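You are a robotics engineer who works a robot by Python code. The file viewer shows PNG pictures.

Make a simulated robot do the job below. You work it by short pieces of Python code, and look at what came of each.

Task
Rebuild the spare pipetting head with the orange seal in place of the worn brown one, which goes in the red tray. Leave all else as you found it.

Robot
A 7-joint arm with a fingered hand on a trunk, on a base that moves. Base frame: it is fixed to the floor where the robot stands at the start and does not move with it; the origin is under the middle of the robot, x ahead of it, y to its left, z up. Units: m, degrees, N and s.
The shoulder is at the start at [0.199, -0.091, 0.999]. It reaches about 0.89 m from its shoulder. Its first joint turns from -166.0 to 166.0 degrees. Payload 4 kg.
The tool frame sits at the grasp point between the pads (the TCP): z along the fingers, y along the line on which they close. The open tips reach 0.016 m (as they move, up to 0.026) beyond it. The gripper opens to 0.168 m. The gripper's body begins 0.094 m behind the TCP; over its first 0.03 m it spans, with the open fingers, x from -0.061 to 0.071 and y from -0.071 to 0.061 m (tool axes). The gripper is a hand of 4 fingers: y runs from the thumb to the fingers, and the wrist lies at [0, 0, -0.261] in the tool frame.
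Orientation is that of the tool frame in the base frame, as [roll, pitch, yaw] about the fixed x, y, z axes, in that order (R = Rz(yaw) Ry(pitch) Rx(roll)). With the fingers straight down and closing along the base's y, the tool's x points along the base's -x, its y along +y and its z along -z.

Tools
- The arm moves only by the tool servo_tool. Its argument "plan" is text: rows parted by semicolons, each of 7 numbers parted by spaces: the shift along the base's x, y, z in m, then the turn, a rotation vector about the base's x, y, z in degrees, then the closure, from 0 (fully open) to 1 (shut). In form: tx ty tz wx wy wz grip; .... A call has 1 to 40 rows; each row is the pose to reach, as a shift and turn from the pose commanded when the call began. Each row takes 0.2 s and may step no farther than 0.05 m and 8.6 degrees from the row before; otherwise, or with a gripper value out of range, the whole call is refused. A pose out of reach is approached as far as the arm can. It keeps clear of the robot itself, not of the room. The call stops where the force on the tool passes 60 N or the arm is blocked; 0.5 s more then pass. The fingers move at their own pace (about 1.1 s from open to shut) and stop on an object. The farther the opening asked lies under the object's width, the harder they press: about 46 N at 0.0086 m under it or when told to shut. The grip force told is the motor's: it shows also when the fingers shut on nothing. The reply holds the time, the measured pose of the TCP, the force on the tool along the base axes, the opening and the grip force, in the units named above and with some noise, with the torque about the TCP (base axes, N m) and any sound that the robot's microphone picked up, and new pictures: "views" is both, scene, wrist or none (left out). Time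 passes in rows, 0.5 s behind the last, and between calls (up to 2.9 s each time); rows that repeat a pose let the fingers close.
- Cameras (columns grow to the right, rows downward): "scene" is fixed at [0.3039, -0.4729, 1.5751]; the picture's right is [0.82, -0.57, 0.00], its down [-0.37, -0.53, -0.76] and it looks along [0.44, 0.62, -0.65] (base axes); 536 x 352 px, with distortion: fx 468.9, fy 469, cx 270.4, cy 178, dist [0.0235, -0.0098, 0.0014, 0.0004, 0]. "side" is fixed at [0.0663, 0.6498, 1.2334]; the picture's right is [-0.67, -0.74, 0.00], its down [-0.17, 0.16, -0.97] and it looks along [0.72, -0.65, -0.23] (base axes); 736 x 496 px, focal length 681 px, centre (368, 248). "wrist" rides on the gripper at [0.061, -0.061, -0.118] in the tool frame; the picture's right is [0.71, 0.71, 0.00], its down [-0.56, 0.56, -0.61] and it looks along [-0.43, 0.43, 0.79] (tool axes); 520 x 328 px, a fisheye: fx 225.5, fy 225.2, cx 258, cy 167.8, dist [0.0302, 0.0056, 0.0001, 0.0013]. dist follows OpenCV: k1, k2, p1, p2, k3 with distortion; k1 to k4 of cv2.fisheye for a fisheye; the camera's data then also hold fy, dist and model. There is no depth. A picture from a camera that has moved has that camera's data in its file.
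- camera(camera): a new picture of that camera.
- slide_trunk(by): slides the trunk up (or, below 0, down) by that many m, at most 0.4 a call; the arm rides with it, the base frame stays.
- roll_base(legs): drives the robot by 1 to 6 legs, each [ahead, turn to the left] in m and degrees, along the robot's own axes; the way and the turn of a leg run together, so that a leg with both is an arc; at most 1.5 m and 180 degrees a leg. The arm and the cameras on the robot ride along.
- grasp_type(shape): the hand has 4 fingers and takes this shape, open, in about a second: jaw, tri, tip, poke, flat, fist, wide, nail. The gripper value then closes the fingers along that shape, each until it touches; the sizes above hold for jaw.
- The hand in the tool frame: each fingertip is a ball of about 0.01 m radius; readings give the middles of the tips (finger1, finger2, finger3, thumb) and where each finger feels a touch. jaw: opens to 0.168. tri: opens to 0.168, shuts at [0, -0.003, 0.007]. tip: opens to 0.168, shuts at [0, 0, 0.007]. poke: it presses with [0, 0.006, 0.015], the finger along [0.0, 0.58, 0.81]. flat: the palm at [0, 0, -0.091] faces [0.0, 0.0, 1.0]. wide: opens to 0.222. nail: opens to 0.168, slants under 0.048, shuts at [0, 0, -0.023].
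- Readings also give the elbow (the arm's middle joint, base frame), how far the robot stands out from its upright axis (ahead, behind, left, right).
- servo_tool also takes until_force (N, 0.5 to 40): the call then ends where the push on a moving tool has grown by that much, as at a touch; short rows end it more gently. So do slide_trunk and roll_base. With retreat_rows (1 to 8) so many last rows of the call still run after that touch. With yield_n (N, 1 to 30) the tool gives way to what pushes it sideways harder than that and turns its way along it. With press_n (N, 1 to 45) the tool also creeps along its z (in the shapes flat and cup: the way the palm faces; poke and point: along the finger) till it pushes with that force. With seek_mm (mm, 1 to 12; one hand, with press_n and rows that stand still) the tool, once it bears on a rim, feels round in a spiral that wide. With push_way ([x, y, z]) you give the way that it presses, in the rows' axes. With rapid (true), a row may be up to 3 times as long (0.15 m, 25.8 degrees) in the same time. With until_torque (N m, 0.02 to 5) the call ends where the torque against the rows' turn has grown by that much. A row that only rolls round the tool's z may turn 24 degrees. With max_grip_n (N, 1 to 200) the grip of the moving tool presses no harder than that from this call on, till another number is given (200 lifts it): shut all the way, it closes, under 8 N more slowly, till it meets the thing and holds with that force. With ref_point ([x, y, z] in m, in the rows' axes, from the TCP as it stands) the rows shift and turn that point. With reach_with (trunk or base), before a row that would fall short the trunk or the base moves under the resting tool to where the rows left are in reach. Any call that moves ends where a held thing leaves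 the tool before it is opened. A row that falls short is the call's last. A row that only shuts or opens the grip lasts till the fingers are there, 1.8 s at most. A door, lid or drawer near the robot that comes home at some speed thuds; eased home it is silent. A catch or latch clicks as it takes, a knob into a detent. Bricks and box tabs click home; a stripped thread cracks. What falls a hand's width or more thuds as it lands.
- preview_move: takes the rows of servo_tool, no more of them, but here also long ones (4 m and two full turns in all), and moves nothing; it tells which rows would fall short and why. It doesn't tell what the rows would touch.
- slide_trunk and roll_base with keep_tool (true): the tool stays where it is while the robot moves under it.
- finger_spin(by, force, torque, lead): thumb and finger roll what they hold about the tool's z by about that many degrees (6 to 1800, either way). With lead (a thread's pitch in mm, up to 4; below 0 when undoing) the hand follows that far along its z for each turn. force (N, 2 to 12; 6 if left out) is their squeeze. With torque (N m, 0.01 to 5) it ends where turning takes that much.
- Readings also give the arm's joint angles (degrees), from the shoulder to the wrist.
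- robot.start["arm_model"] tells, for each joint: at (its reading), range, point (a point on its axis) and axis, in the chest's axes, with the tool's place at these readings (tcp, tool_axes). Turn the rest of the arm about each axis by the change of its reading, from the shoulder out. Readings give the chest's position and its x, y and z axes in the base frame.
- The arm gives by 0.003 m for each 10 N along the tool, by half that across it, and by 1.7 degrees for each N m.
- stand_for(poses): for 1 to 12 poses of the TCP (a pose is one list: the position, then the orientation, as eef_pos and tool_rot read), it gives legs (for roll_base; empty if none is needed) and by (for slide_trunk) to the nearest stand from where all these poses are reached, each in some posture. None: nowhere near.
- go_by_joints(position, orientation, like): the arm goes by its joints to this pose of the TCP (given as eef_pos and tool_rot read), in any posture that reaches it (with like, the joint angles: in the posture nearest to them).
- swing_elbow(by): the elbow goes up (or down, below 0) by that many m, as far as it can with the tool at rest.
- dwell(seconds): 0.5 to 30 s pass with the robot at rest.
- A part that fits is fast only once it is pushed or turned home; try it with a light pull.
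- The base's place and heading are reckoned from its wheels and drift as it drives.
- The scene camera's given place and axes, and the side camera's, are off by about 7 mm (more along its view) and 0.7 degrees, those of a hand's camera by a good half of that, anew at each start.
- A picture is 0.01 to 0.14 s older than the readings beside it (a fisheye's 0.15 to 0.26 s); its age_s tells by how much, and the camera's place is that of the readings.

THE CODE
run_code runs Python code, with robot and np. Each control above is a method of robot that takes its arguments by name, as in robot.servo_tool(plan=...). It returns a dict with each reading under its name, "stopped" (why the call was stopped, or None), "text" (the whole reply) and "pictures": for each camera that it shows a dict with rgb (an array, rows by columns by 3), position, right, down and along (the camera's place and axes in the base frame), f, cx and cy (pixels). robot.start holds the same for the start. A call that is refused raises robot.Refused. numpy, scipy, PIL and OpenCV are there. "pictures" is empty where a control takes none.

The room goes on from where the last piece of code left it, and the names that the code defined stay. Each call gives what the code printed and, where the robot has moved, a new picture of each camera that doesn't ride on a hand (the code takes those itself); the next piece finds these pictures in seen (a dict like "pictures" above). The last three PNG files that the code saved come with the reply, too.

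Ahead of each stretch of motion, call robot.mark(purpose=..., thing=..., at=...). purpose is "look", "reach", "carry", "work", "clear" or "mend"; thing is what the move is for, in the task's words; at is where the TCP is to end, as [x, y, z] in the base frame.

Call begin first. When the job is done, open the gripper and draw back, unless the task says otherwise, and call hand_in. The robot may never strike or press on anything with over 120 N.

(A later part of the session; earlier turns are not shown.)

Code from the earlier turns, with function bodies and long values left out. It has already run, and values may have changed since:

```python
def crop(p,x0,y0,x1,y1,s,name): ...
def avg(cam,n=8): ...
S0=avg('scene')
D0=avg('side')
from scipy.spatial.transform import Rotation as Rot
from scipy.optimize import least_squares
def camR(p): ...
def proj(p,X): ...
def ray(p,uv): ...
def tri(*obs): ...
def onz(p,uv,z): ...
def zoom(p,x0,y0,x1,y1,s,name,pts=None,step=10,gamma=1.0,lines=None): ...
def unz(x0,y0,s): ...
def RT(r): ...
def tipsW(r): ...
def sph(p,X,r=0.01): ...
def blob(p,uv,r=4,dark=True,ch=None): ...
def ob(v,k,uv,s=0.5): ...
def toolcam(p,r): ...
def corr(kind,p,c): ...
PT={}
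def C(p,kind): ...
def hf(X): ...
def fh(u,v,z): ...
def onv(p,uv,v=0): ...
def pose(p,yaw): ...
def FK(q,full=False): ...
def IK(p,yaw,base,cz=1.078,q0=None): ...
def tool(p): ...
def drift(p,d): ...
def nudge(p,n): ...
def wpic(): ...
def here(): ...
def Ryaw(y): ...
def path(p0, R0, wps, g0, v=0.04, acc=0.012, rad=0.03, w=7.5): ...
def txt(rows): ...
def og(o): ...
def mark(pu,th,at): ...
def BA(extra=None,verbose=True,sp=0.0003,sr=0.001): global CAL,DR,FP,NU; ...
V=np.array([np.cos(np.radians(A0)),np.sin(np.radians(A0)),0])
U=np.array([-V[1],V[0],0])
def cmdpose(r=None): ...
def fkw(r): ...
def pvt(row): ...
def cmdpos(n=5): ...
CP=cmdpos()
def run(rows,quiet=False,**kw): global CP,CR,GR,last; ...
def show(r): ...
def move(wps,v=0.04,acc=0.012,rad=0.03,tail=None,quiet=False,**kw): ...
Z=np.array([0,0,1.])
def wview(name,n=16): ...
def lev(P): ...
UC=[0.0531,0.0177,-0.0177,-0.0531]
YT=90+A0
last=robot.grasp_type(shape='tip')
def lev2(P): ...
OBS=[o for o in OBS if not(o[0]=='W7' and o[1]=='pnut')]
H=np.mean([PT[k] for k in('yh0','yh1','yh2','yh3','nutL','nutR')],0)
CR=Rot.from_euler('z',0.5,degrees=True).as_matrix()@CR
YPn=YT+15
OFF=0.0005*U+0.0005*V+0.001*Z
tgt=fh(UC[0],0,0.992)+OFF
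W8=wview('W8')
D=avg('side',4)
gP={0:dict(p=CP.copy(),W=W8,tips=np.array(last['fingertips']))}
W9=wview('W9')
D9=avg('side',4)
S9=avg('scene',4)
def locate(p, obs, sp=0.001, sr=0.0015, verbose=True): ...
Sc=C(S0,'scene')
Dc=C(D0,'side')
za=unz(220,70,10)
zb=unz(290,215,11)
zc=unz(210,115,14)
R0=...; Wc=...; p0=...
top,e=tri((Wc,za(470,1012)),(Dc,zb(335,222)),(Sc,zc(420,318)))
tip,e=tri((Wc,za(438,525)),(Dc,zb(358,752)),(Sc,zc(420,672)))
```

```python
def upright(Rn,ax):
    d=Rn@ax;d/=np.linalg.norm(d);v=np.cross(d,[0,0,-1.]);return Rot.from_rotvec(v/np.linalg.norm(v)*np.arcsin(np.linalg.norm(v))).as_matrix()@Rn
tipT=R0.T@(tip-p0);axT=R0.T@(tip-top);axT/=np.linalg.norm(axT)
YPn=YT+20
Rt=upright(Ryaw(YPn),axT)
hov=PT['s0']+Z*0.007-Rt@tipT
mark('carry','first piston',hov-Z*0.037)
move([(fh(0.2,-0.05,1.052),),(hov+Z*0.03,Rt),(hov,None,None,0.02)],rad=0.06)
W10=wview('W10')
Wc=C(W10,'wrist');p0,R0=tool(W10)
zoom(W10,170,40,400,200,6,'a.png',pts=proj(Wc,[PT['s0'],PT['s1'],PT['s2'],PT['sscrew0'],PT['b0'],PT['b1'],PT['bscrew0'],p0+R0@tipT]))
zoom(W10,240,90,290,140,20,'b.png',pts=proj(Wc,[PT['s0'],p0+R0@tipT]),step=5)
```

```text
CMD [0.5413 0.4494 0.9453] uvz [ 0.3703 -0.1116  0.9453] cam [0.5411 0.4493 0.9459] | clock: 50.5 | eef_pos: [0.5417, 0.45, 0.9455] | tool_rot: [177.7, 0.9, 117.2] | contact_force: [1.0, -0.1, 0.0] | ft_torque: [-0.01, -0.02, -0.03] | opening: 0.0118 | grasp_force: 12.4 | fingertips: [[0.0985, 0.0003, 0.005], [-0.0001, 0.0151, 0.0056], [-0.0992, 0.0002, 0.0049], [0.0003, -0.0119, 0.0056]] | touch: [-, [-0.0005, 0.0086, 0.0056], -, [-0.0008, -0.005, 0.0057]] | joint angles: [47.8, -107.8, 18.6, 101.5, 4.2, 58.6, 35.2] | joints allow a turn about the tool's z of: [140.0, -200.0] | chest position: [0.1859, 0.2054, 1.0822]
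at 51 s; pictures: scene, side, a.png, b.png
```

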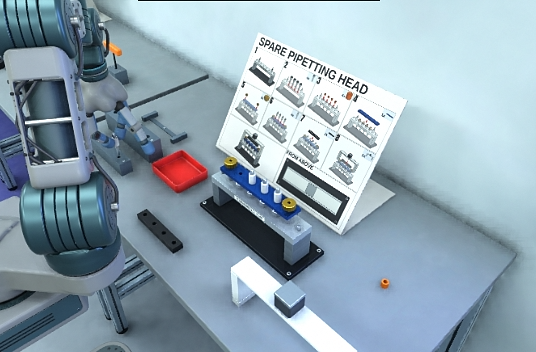

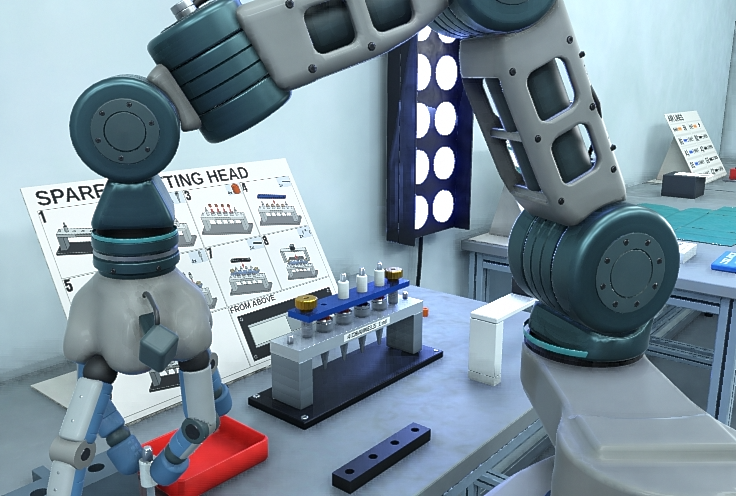

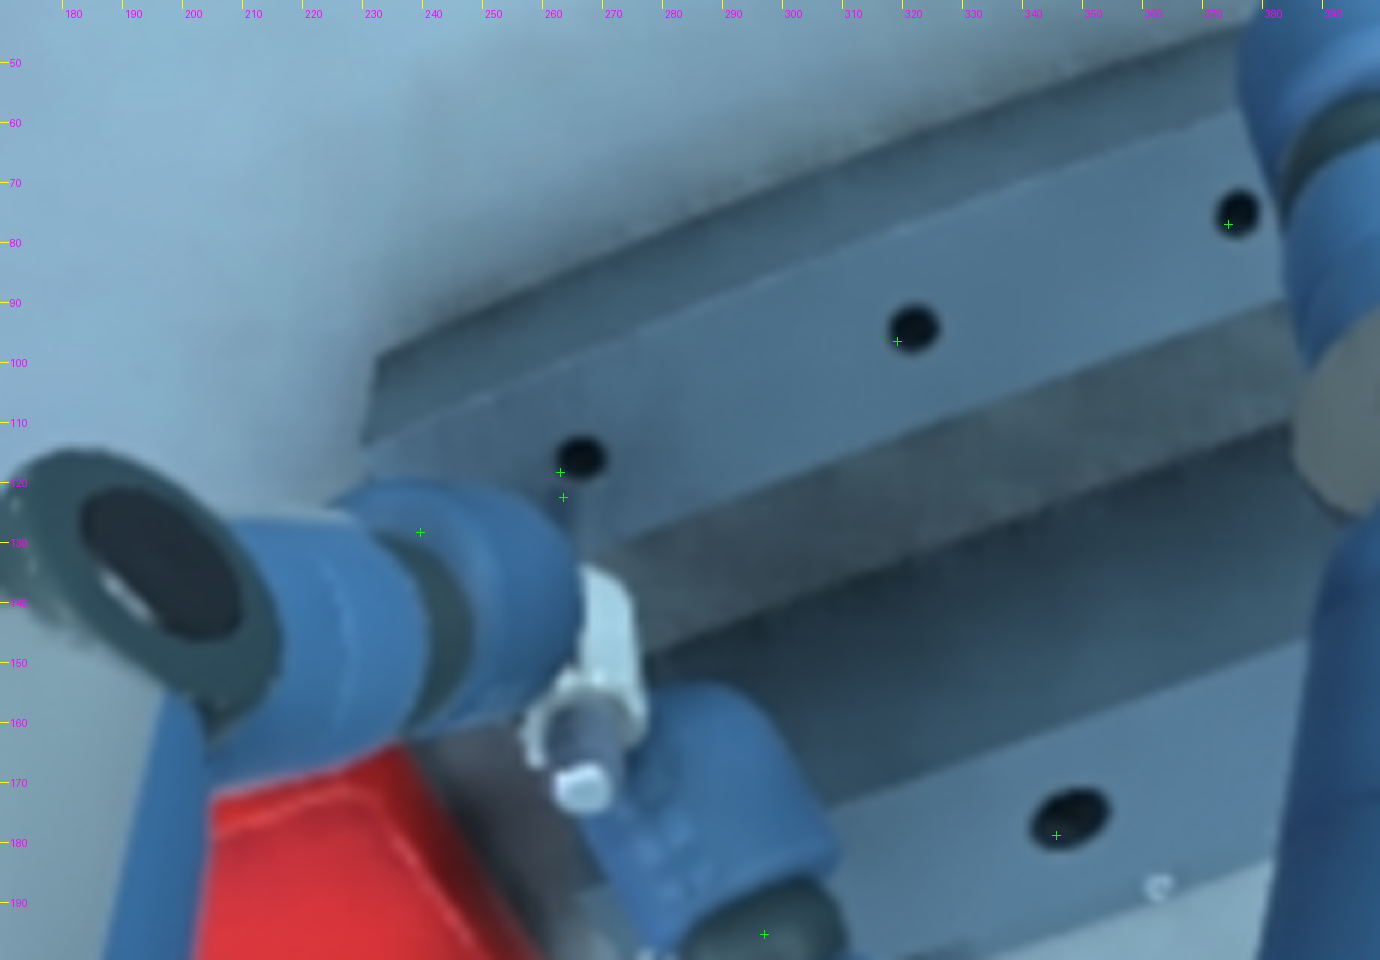

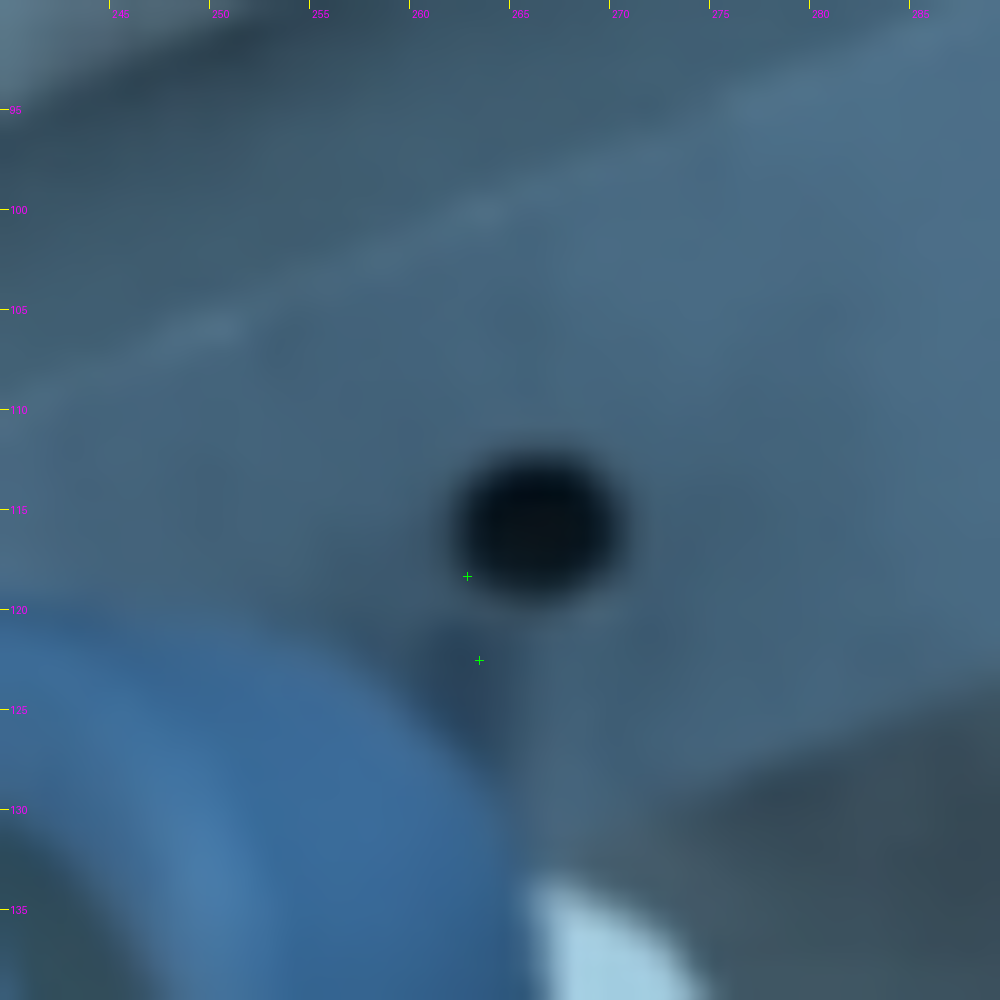

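```python
za=unz(170,40,6)
hs=[blob(W10,za(*u),7) for u in[(581,457),(913,328),(1238,213)]];hb=blob(W10,za(1070,818),9)
for i in range(3): ob('W10','s%d'%i,hs[i],.2)
ob('W10','b1',hb,.3)
Wc,(p0,R0)=locate(W10,[(PT['s%d'%i],hs[i],.2) for i in range(3)]+[(PT['b1'],hb,.4)],sp=0.004)
print('tip-hole',hf(p0+R0@tipT)-hf(PT['s0']))
Wc=C(W10,'wrist');p0,R0=tool(W10)
for z in(0.885,0.887,0.889):
    X=[onz(Wc,h_,z) for h_ in hs];print(z,[hf(x) for x in X],np.linalg.norm(X[2]-X[0])/2,'tip',hf(p0+R0@tipT))
BA(lev2,sp=0.001,verbose=('s','yh','nut','rest'));print({k:np.round(v[:3]*1000,1) for k,v in NU.items()})
p0,R0=tool(nudge(W10,NU['W10']));print('tip-hole',hf(p0+R0@tipT)-hf(PT['s0']),hf(p0)-hf(CP),[np.linalg.norm(PT['s%d'%i]-PT['s%d'%(i+1)]) for i in range(3)])
```

```text
nudge mm [-0.  -3.1  2.9] deg [ 0.02 -0.   -0.05] res [array([-0. , -0.1]), array([ 0. , -0.1]), array([0. , 0.1]), array([-0.1,  0.2])]
tip-hole [-0.0028 -0.0003  0.0101]
0.885 [array([ 0.3736, -0.1086,  0.885 ]), array([ 0.4227, -0.1086,  0.885 ]), array([ 0.472 , -0.1088,  0.885 ])] 0.049198242536287726 tip [ 0.3707 -0.1086  0.8942]
0.887 [array([ 0.374 , -0.1096,  0.887 ]), array([ 0.4225, -0.1096,  0.887 ]), array([ 0.4712, -0.1098,  0.887 ])] 0.048613924636054795 tip [ 0.3707 -0.1086  0.8942]
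0.889 [array([ 0.3743, -0.1106,  0.889 ]), array([ 0.4222, -0.1106,  0.889 ]), array([ 0.4703, -0.1108,  0.889 ])] 0.0480296067358218 tip [ 0.3707 -0.1086  0.8942]
cost 67.3 473 [('S0', 'yBR', array([ 0.3, -1.6])), ('D0', 'motFR', array([-1.1,  0. ])), ('W0', 'sealtop', array([-1.3, -0. ])), ('W4', 'plFL', array([ 0.5, -1.7])), ('W4', 'postTR', array([-0.4, -1.1])), ('W7', 'sealtop', array([-0.5,  1.2])), ('D0', 'W0', 'dot2', array([1.3, 0.4])), ('W0', 'W0', 'dot3', array([-0.5, -1.5])), ('D0', 'W1', 'dot1', array([-1.1,  0.2])), ('D0', 'W1', 'dot3', array([-1.9,  0.7])), ('D0', 'W1', 'dot2', array([-2.3, -1.2])), ('D0', 'W2', 'dot1', array([ 1.7, -0.1]))]
scene [ 5.6 -1.  12.6] [-0.12 -0.94 -0.01] sd [2.6 2.4 3.7] [0.15 0.16 0.15]
side [ 1.2 -3.6  2.9] [ 0.4  -0.52 -0.16] sd [2.1 1.7 2.9] [0.11 0.16 0.11]
wrist [-4.2  0.1  7.3] [ 0.25 -0.15  0.03] sd [0.6 0.7 1. ] [0.11 0.15 0.14]
FP [ 0.075292   -0.05059017  0.00998035  0.01118531] {'W2': array([ 0.07198815, -0.04904042]), 'W4': array([ 0.07522326, -0.05135265])} DR [ 0.00344436 -0.00355526  0.00134327]
screwFL [0.6413 0.2214 0.8623] [0.7 0.7 0.7]
screwFR [ 0.6745 -0.0384  0.8623] [1.1 1.1 0.7]
sealtop [ 0.8079 -0.1574  0.8636] [1.4 1.6 1. ]
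s0 [0.5441 0.4524 0.886 ] [1.  1.2 1. ]
s1 [0.5379 0.5016 0.8861] [1.  1.3 1. ]
s2 [0.5315 0.551  0.8861] [1.1 1.5 1. ]
s3 [0.5253 0.6006 0.886 ] [1.3 1.7 1. ]
sscrew0 [0.547  0.4306 0.8861] [1.1 1.4 1.7]
screwBL [0.724  0.2321 0.8624] [0.8 0.8 0.8]
restscrew [0.7036 0.5473 0.855 ] [2.2 3.  2.9]
yh0 [0.6929 0.1495 1.0045] [0.7 0.7 0.3]
yh1 [0.6972 0.114  1.0045] [0.7 0.7 0.4]
yh2 [0.7018 0.0787 1.0045] [0.7 0.7 0.4]
yh3 [0.706  0.0433 1.0046] [0.8 0.8 0.4]
nutR [0.71   0.0136 0.9848] [0.9 0.9 0.6]
nutL [0.6891 0.1792 0.9848] [0.7 0.7 0.6]
{'W0': array([ 0. , -0. , -0.8]), 'W1': array([-0.7,  2.7, -0.1]), 'W2': array([ 0.5,  0. , -0.9]), 'W3': array([ 0.6,  0.1, -0.1]), 'W4': array([-0.6, -1.5,  0.3]), 'W5': array([ 0.5,  0. , -0.1]), 'W6': array([-0., -0., -0.]), 'W7': array([-0.3,  0.3,  0.5]), 'W8': array([ 0., -0., -0.]), 'W9': array([ 0., -0., -0.]), 'W10': array([-0. , -0.6,  1.4])}
tip-hole [-0.0028 -0.0003  0.0097] [-0.0004  0.      0.0017] [np.float64(0.0495979471956725), np.float64(0.04975074098318533), np.float64(0.050036749972418255)]
at 51 s; pictures: none, as the robot has not moved
```

```python
d=0.0028*U+0.0003*V;c0=CP.copy()
mark('carry','first piston',c0+d-Z*0.0375)
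move([(c0+d-Z*0.003,),(c0+d-Z*0.041,)],v=0.004,rad=0.001,until_force=4)
print('sunk',c0[2]-CP[2])
W11=wview('W11',8);zoom(W11,170,40,400,200,6,'a.png')
```

```text
CMD [0.5412 0.4523 0.9079] uvz [ 0.3732 -0.1114  0.9079] cam [0.5414 0.4533 0.9074] | clock: 53.4 | eef_pos: [0.5421, 0.453, 0.9079] | tool_rot: [177.7, 1.0, 117.2] | contact_force: [0.6, 0.1, 1.8] | ft_torque: [-0.01, 0.02, 0.0] | opening: 0.0119 | grasp_force: 11.9 | fingertips: [[0.0985, 0.0003, 0.005], [-0.0001, 0.0151, 0.0056], [-0.0992, 0.0002, 0.0049], [0.0003, -0.0119, 0.0056]] | touch: [-, [-0.0004, 0.0083, 0.0052], -, [-0.0002, -0.0052, 0.0064]] | joint angles: [47.7, -107.7, 22.7, 103.9, 3.5, 52.1, 36.0] | joints allow a turn about the tool's z of: [140.0, -210.0] | chest position: [0.1858, 0.2055, 1.0821] | stopped in row 11: the force on the tool changed by as much as was asked; the commanded pose now lies on the row's line, as far along as the tool got
sunk 0.03739939685882521
at 53 s; pictures: scene, side, a.png
```

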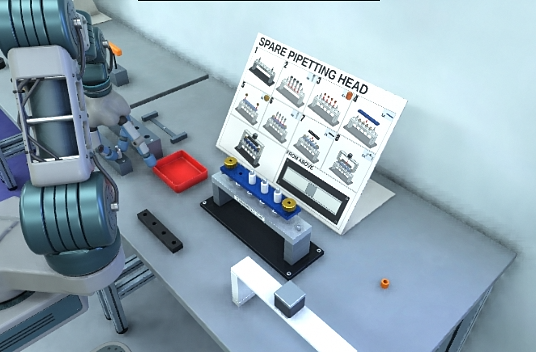

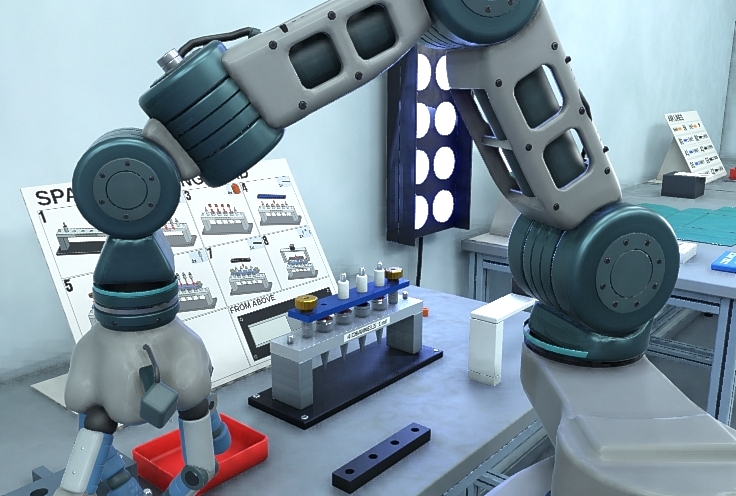

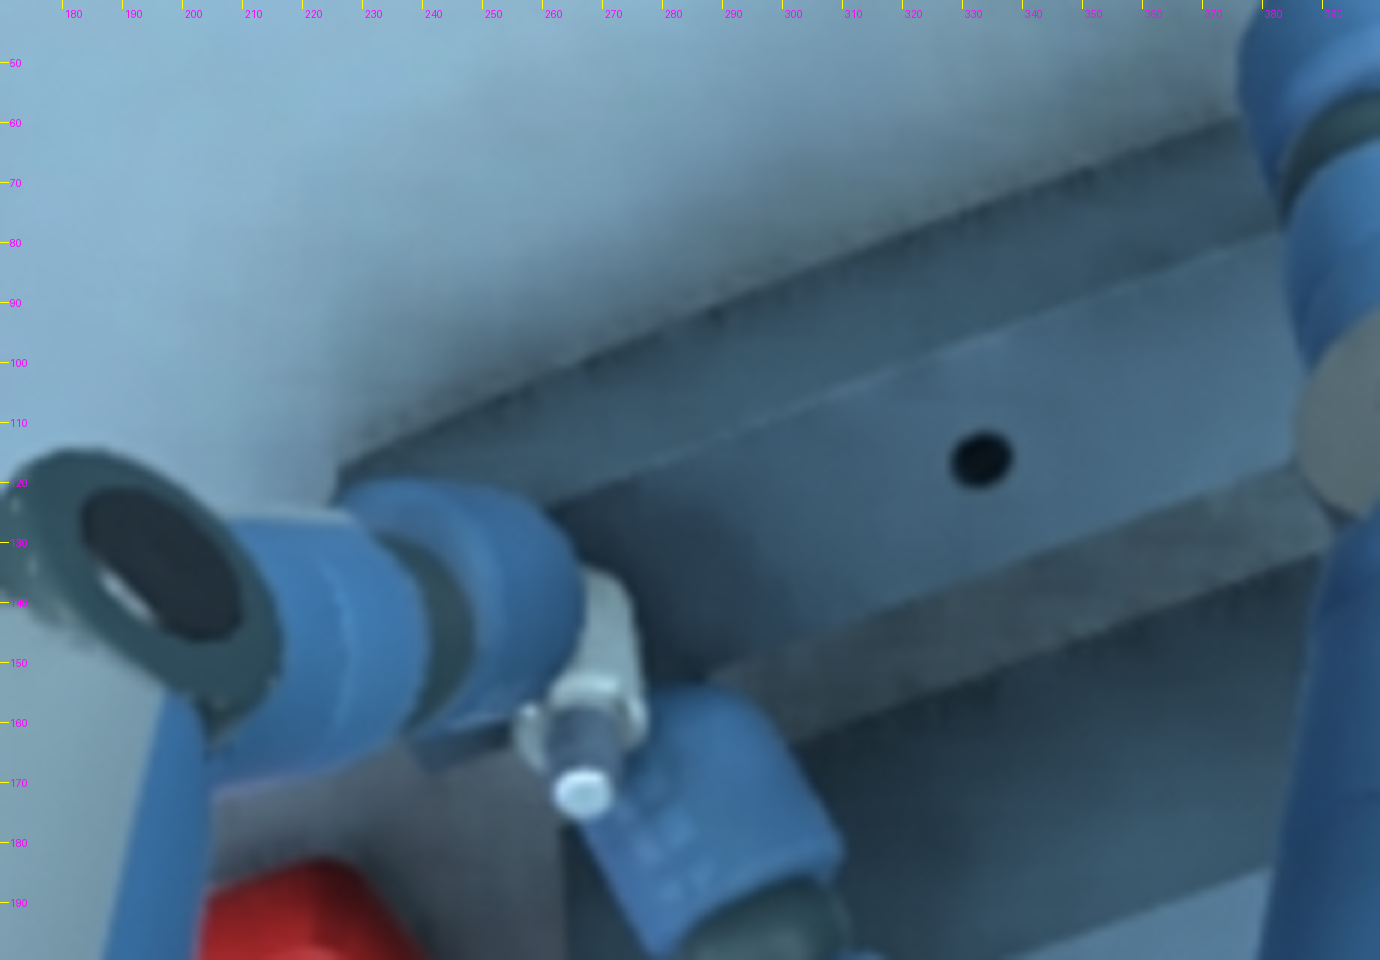

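```python
gP[0]['rack']=CP.copy();gP[0]['Rr']=CR.copy()
H=np.mean([PT[k] for k in('yh0','yh1','yh2','yh3','nutL','nutR')],0);H[2]=0
UC=[0.0535,0.0178,-0.0178,-0.0535];UN=0.0834
NAMES=['first','second','third','fourth']
OFF=-0.0006*U+0.0014*V+0.0008*Z
def fetch_piston(i):
    c0=CP.copy()
    mark('clear',NAMES[i-1]+' piston',c0+Z*0.04)
    run([[0,0,0,0,0,0,og(0.03)]],quiet=True)
    tgt=fh(UC[i],0,0.9915)+OFF
    mark('reach',NAMES[i]+' piston',tgt)
    move([(c0+Z*0.055,None,None,0.03),(fh(0.25,-0.04,1.045),YPn),(tgt+Z*0.052,),(tgt,None,None,0.016)],rad=0.028,tail=[og(0.004)],max_grip_n=12)
    gP[i]=dict(p=CP.copy(),W=wview('Wp%d'%i,8),tips=np.array(last['fingertips']))
fetch_piston(1)
zoom(gP[1]['W'],130,20,400,260,5,'a.png',step=20);D=avg('side',4);zoom(D,240,200,435,350,7,'b.png',gamma=0.7)
```

```text
CMD [0.6987 0.1136 0.9923] uvz [0.0172 0.0014 0.9923] cam [0.6978 0.1116 0.9932] | clock: 60.0 | eef_pos: [0.6982, 0.1119, 0.9924] | tool_rot: [179.9, 0.0, 117.0] | contact_force: [-0.4, -1.1, 0.1] | ft_torque: [-0.01, 0.03, 0.0] | opening: 0.0091 | grasp_force: 11.8 | fingertips: [[0.1131, 0.0003, -0.0043], [0.0, 0.0144, 0.0065], [-0.1131, 0.0, -0.0052], [-0.0001, -0.0123, 0.006]] | touch: [-, [0.0007, 0.0079, 0.006], -, [0.0011, -0.0055, 0.0071]] | joint angles: [71.6, -73.2, 16.2, 95.2, -0.1, 68.4, -19.3] | joints allow a turn about the tool's z of: [190.0, -150.0] | chest position: [0.1858, 0.2053, 1.0825]
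at 60 s; pictures: scene, side, a.png, b.png
```

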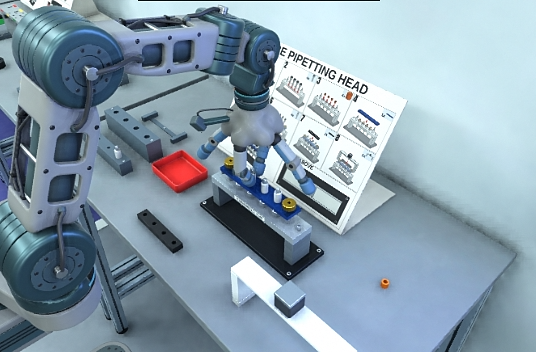

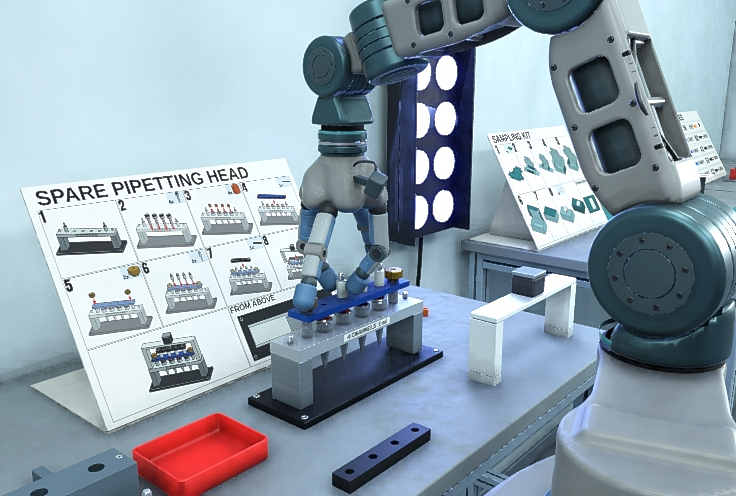

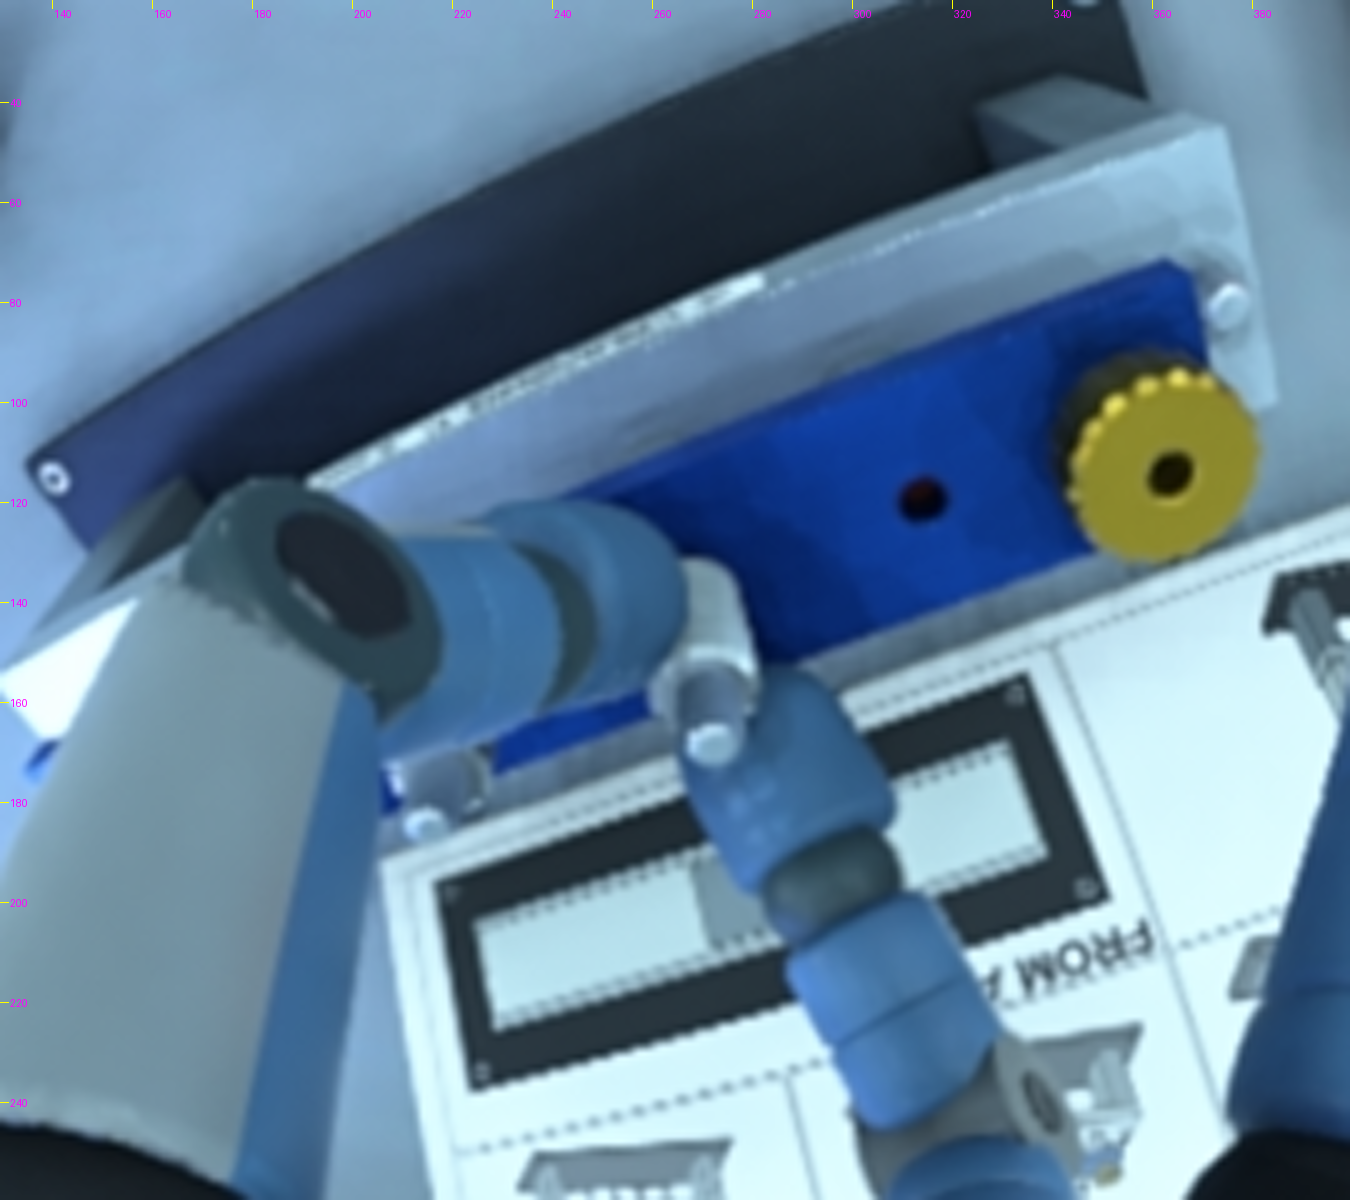

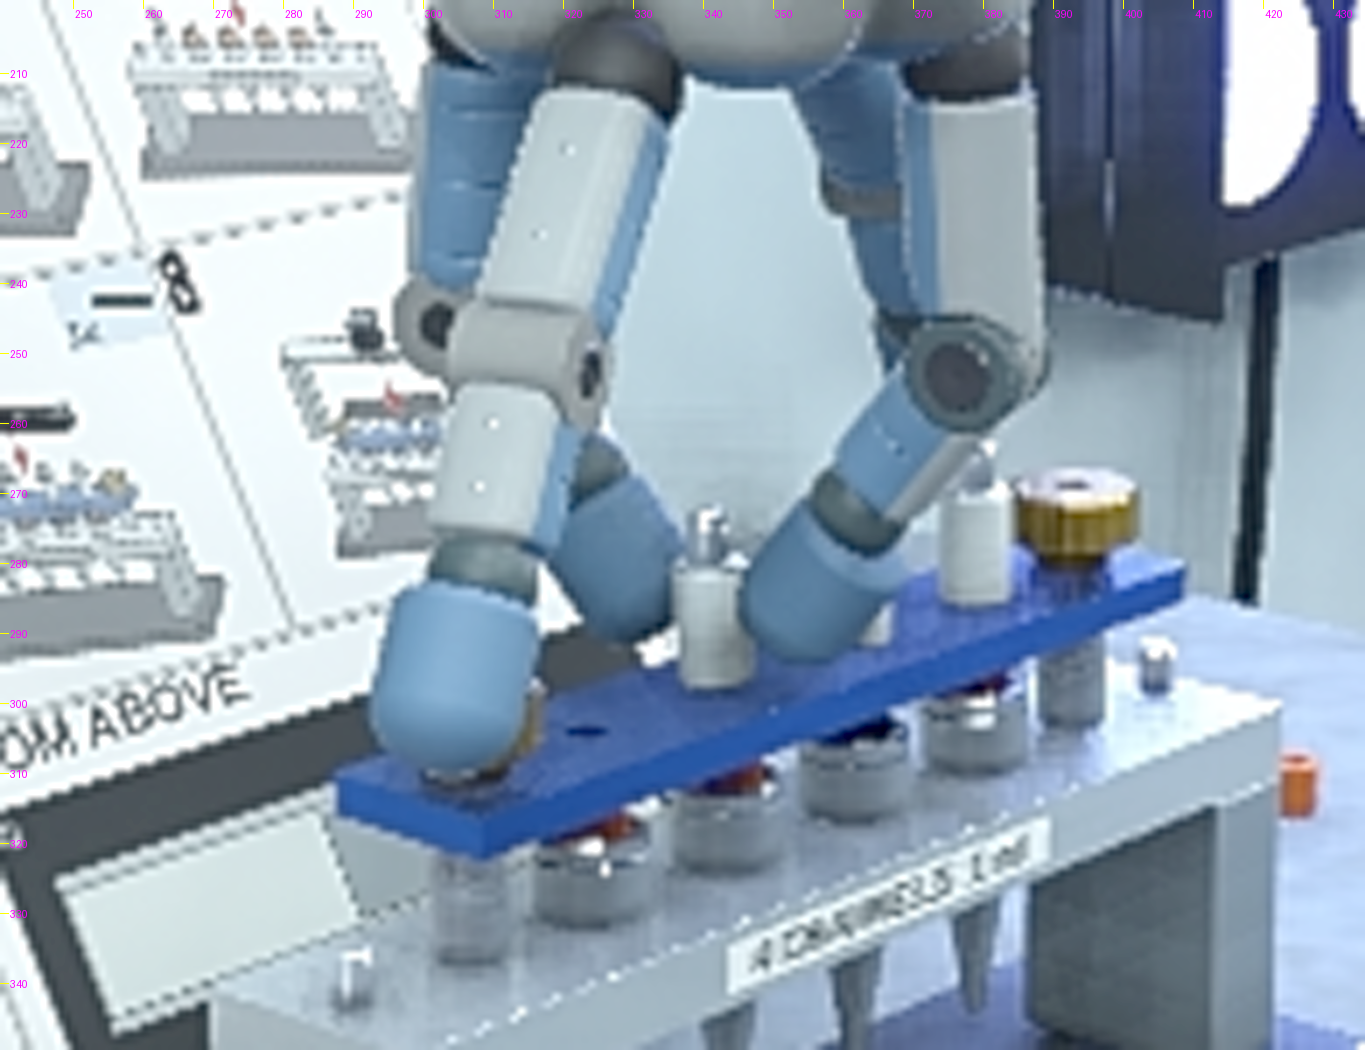

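```python
for i in range(4): PT['ph%d'%i]=fh(UC[i],0,0.9686)
def autoloc(W,names,sp=0.0015,verbose=True):
    q=C(W,'wrist');obs=[]
    for k in names:
        uv=proj(q,PT[k])[0];dist=np.linalg.norm(PT[k]-q['position']);r=(0.0035/dist*225)+3
        if not(r+2<uv[0]<518-r and r+2<uv[1]<326-r): continue
        try: obs.append((PT[k],blob(W,uv,r,dark=not k.startswith('screw')),.35))
        except Exception as e: print(k,e)
    return locate(W,obs,sp=sp,verbose=verbose)
Wc,(p0,R0)=autoloc(gP[1]['W'],['nutL','ph0','screwFR']);print('actual-cmd',hf(p0)-hf(CP))
def pull_piston(i,marks):
    global Wq,Dq,Sq,Wc,p0,R0
    mark('carry',NAMES[i]+' piston',PT['s%d'%i]+Z*0.024)
    move([(CP+Z*0.052,)],v=0.005,until_force=8)
    Wq=wview('Wq%d'%i);Dq=avg('side',4);Sq=avg('scene',4)
    Wc,(p0,R0)=autoloc(Wq,marks);print('actual-cmd',hf(p0)-hf(CP))
    views_of_piston()
def views_of_piston():
    global za,zb,zc
    Dc=C(D0,'side');Sc=C(S0,'scene')
    X=[p0+R0@[0,0.001,0.0514],p0+R0@[0,0.001,-0.008]]
    zoom(Wq,240,100,300,185,13,'a.png',pts=proj(Wc,X),step=5);za=unz(240,100,13)
    u=proj(Dc,p0)[0].astype(int);zoom(Dq,u[0]-20,u[1]-15,u[0]+20,u[1]+50,16,'b.png',pts=proj(Dc,X),step=5);zb=unz(u[0]-20,u[1]-15,16)
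    u=proj(Sc,p0)[0].astype(int);zoom(Sq,u[0]-15,u[1]-12,u[0]+15,u[1]+28,22,'c.png',pts=proj(Sc,X),step=5);zc=unz(u[0]-15,u[1]-12,22)
pull_piston(1,['nutL','ph0','ph1','screwFR','screwFL'])
```

```text
nudge mm [ 0.4  0.3 -2.7] deg [ 0.15  0.04 -0.09] res [array([0.5, 0.5]), array([-0.8, -0.1]), array([ 0.5, -0.8])]
actual-cmd [-0.001  -0.0001 -0.0023]
CMD [0.6987 0.1136 1.0444] uvz [0.0172 0.0014 1.0444] cam [0.6978 0.1124 1.0443] | clock: 62.5 | eef_pos: [0.6991, 0.1134, 1.044] | tool_rot: [179.8, 0.0, 117.0] | contact_force: [0.1, 1.3, -0.5] | ft_torque: [-0.02, -0.01, 0.0] | opening: 0.009 | grasp_force: 12.7 | fingertips: [[0.0979, -0.0001, 0.0054], [0.0, 0.0144, 0.0065], [-0.0982, -0.0003, 0.0048], [-0.0001, -0.0123, 0.006]] | touch: [-, [0.0016, 0.008, 0.0059], -, [0.0007, -0.0051, 0.0072]] | joint angles: [68.7, -70.0, 12.5, 89.7, -0.3, 77.6, -19.3] | joints allow a turn about the tool's z of: [190.0, -150.0] | chest position: [0.1858, 0.2053, 1.0825]
nudge mm [-0.   0.9 -4.8] deg [ 0.2   0.02 -0.06] res [array([0.4, 0.6]), array([-0.5, -0.3]), array([-0.6, -0. ]), array([ 1.1, -0.7]), array([ 0.1, -0.1])]
actual-cmd [ 0.0005 -0.0001 -0.005 ]
at 63 s; pictures: scene, side, a.png, b.png, c.png
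```

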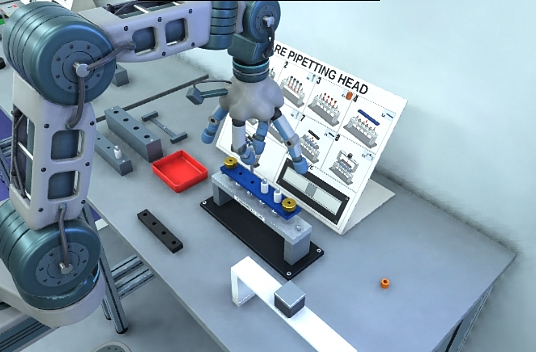

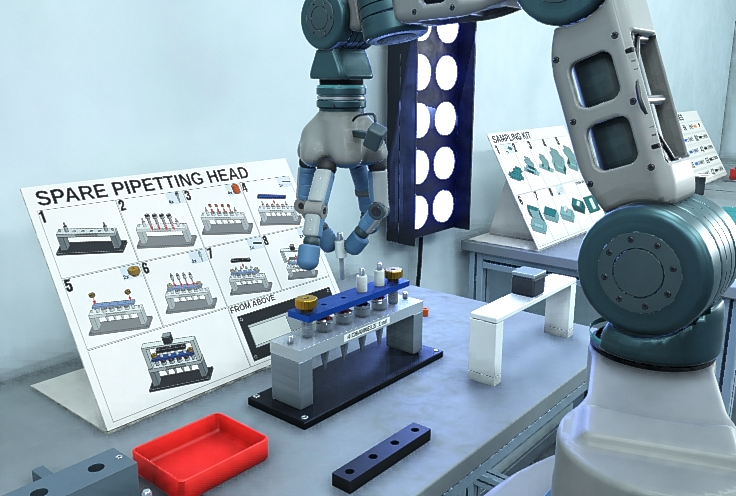

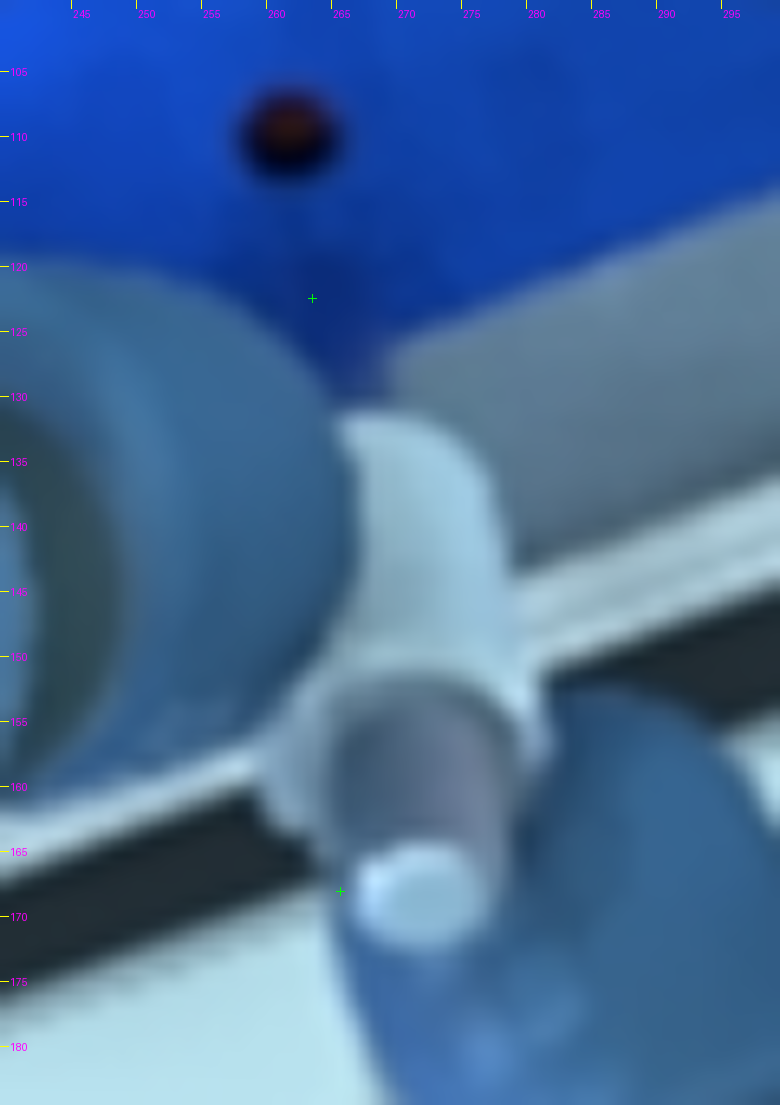

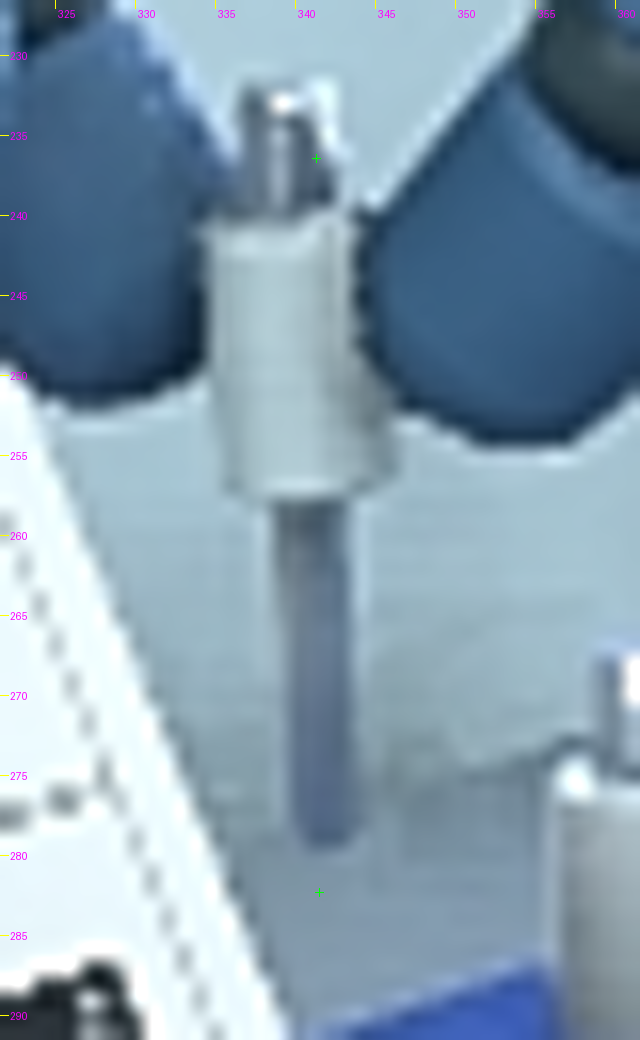

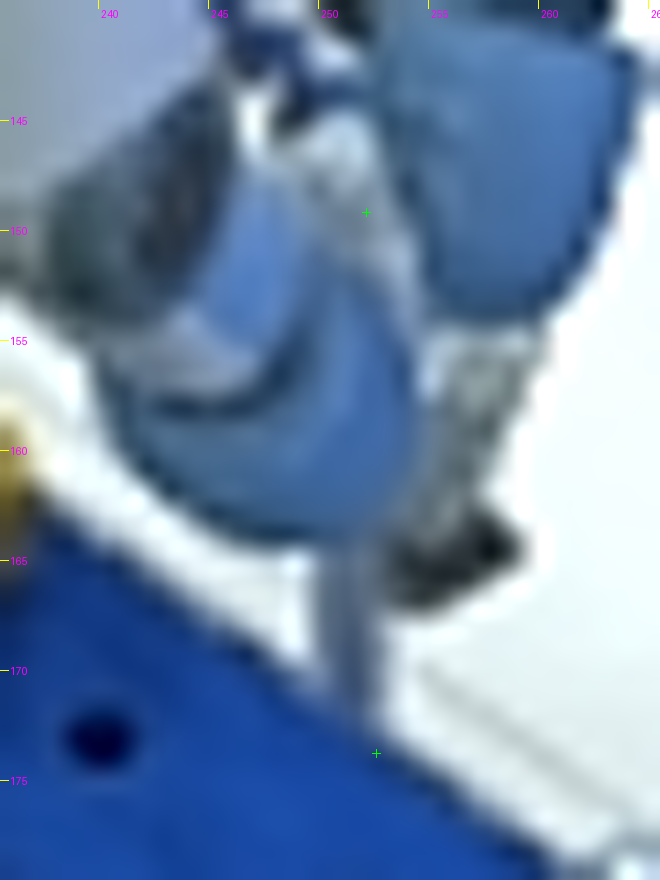

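```python
def autoobs(W,names):
    q=C(W,'wrist');out={}
    for k in names:
        uv=proj(q,PT[k])[0];dist=np.linalg.norm(PT[k]-q['position']);r=(0.0035/dist*225)+3
        if not(r+2<uv[0]<518-r and r+2<uv[1]<326-r): continue
        if k.startswith('ph'): out[k]=blob(W,uv,r,True,ch=lambda im:im[:,:,2])
        elif k.startswith('nut'): out[k]=blob(W,uv,r,True,ch=lambda im:im[:,:,1])
        else: out[k]=blob(W,uv,r,dark=not 'screw' in k)
    return out
o=autoobs(Wq,['nutL','ph0','ph1','screwFR','screwFL']);print(o,proj(C(Wq,'wrist'),[PT[k] for k in o]))
zoom(Wq,130,0,390,200,5.3,'a.png',pts=list(o.values()))
o=autoobs(W9,['nutL','ph0','screwFR','screwFL','screwBL']);print(o,proj(C(W9,'wrist'),[PT[k] for k in o]))
zoom(W9,130,0,390,200,5.3,'b.png',pts=list(o.values()))
```

```text
{'nutL': array([337.06907054,  88.00520731]), 'ph0': array([299.63905243,  94.63877208]), 'ph1': array([261.86308519, 110.18265541]), 'screwFR': array([151.86641877, 101.55239064]), 'screwFL': array([330.21793781,  14.71947627])} [[337.0263575   86.48541681]
 [299.62457053  92.54484701]
 [262.44179115 107.85937015]
 [155.10700945  98.91881762]
 [330.53391578  14.29032773]]
{'nutL': array([293.20661908, 100.94691759]), 'ph0': array([261.490217  , 109.88545002]), 'screwFR': array([140.74432053, 120.01569599]), 'screwFL': array([297.98468898,  21.77067639]), 'screwBL': array([323.13027108,  80.56927711])} [[292.84976842  99.40114195]
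 [260.91232863 107.71197954]
 [144.05752186 118.61314198]
 [297.85598596  21.03665193]
 [324.99113139  76.77014123]]
at 63 s; pictures: a.png, b.png
```

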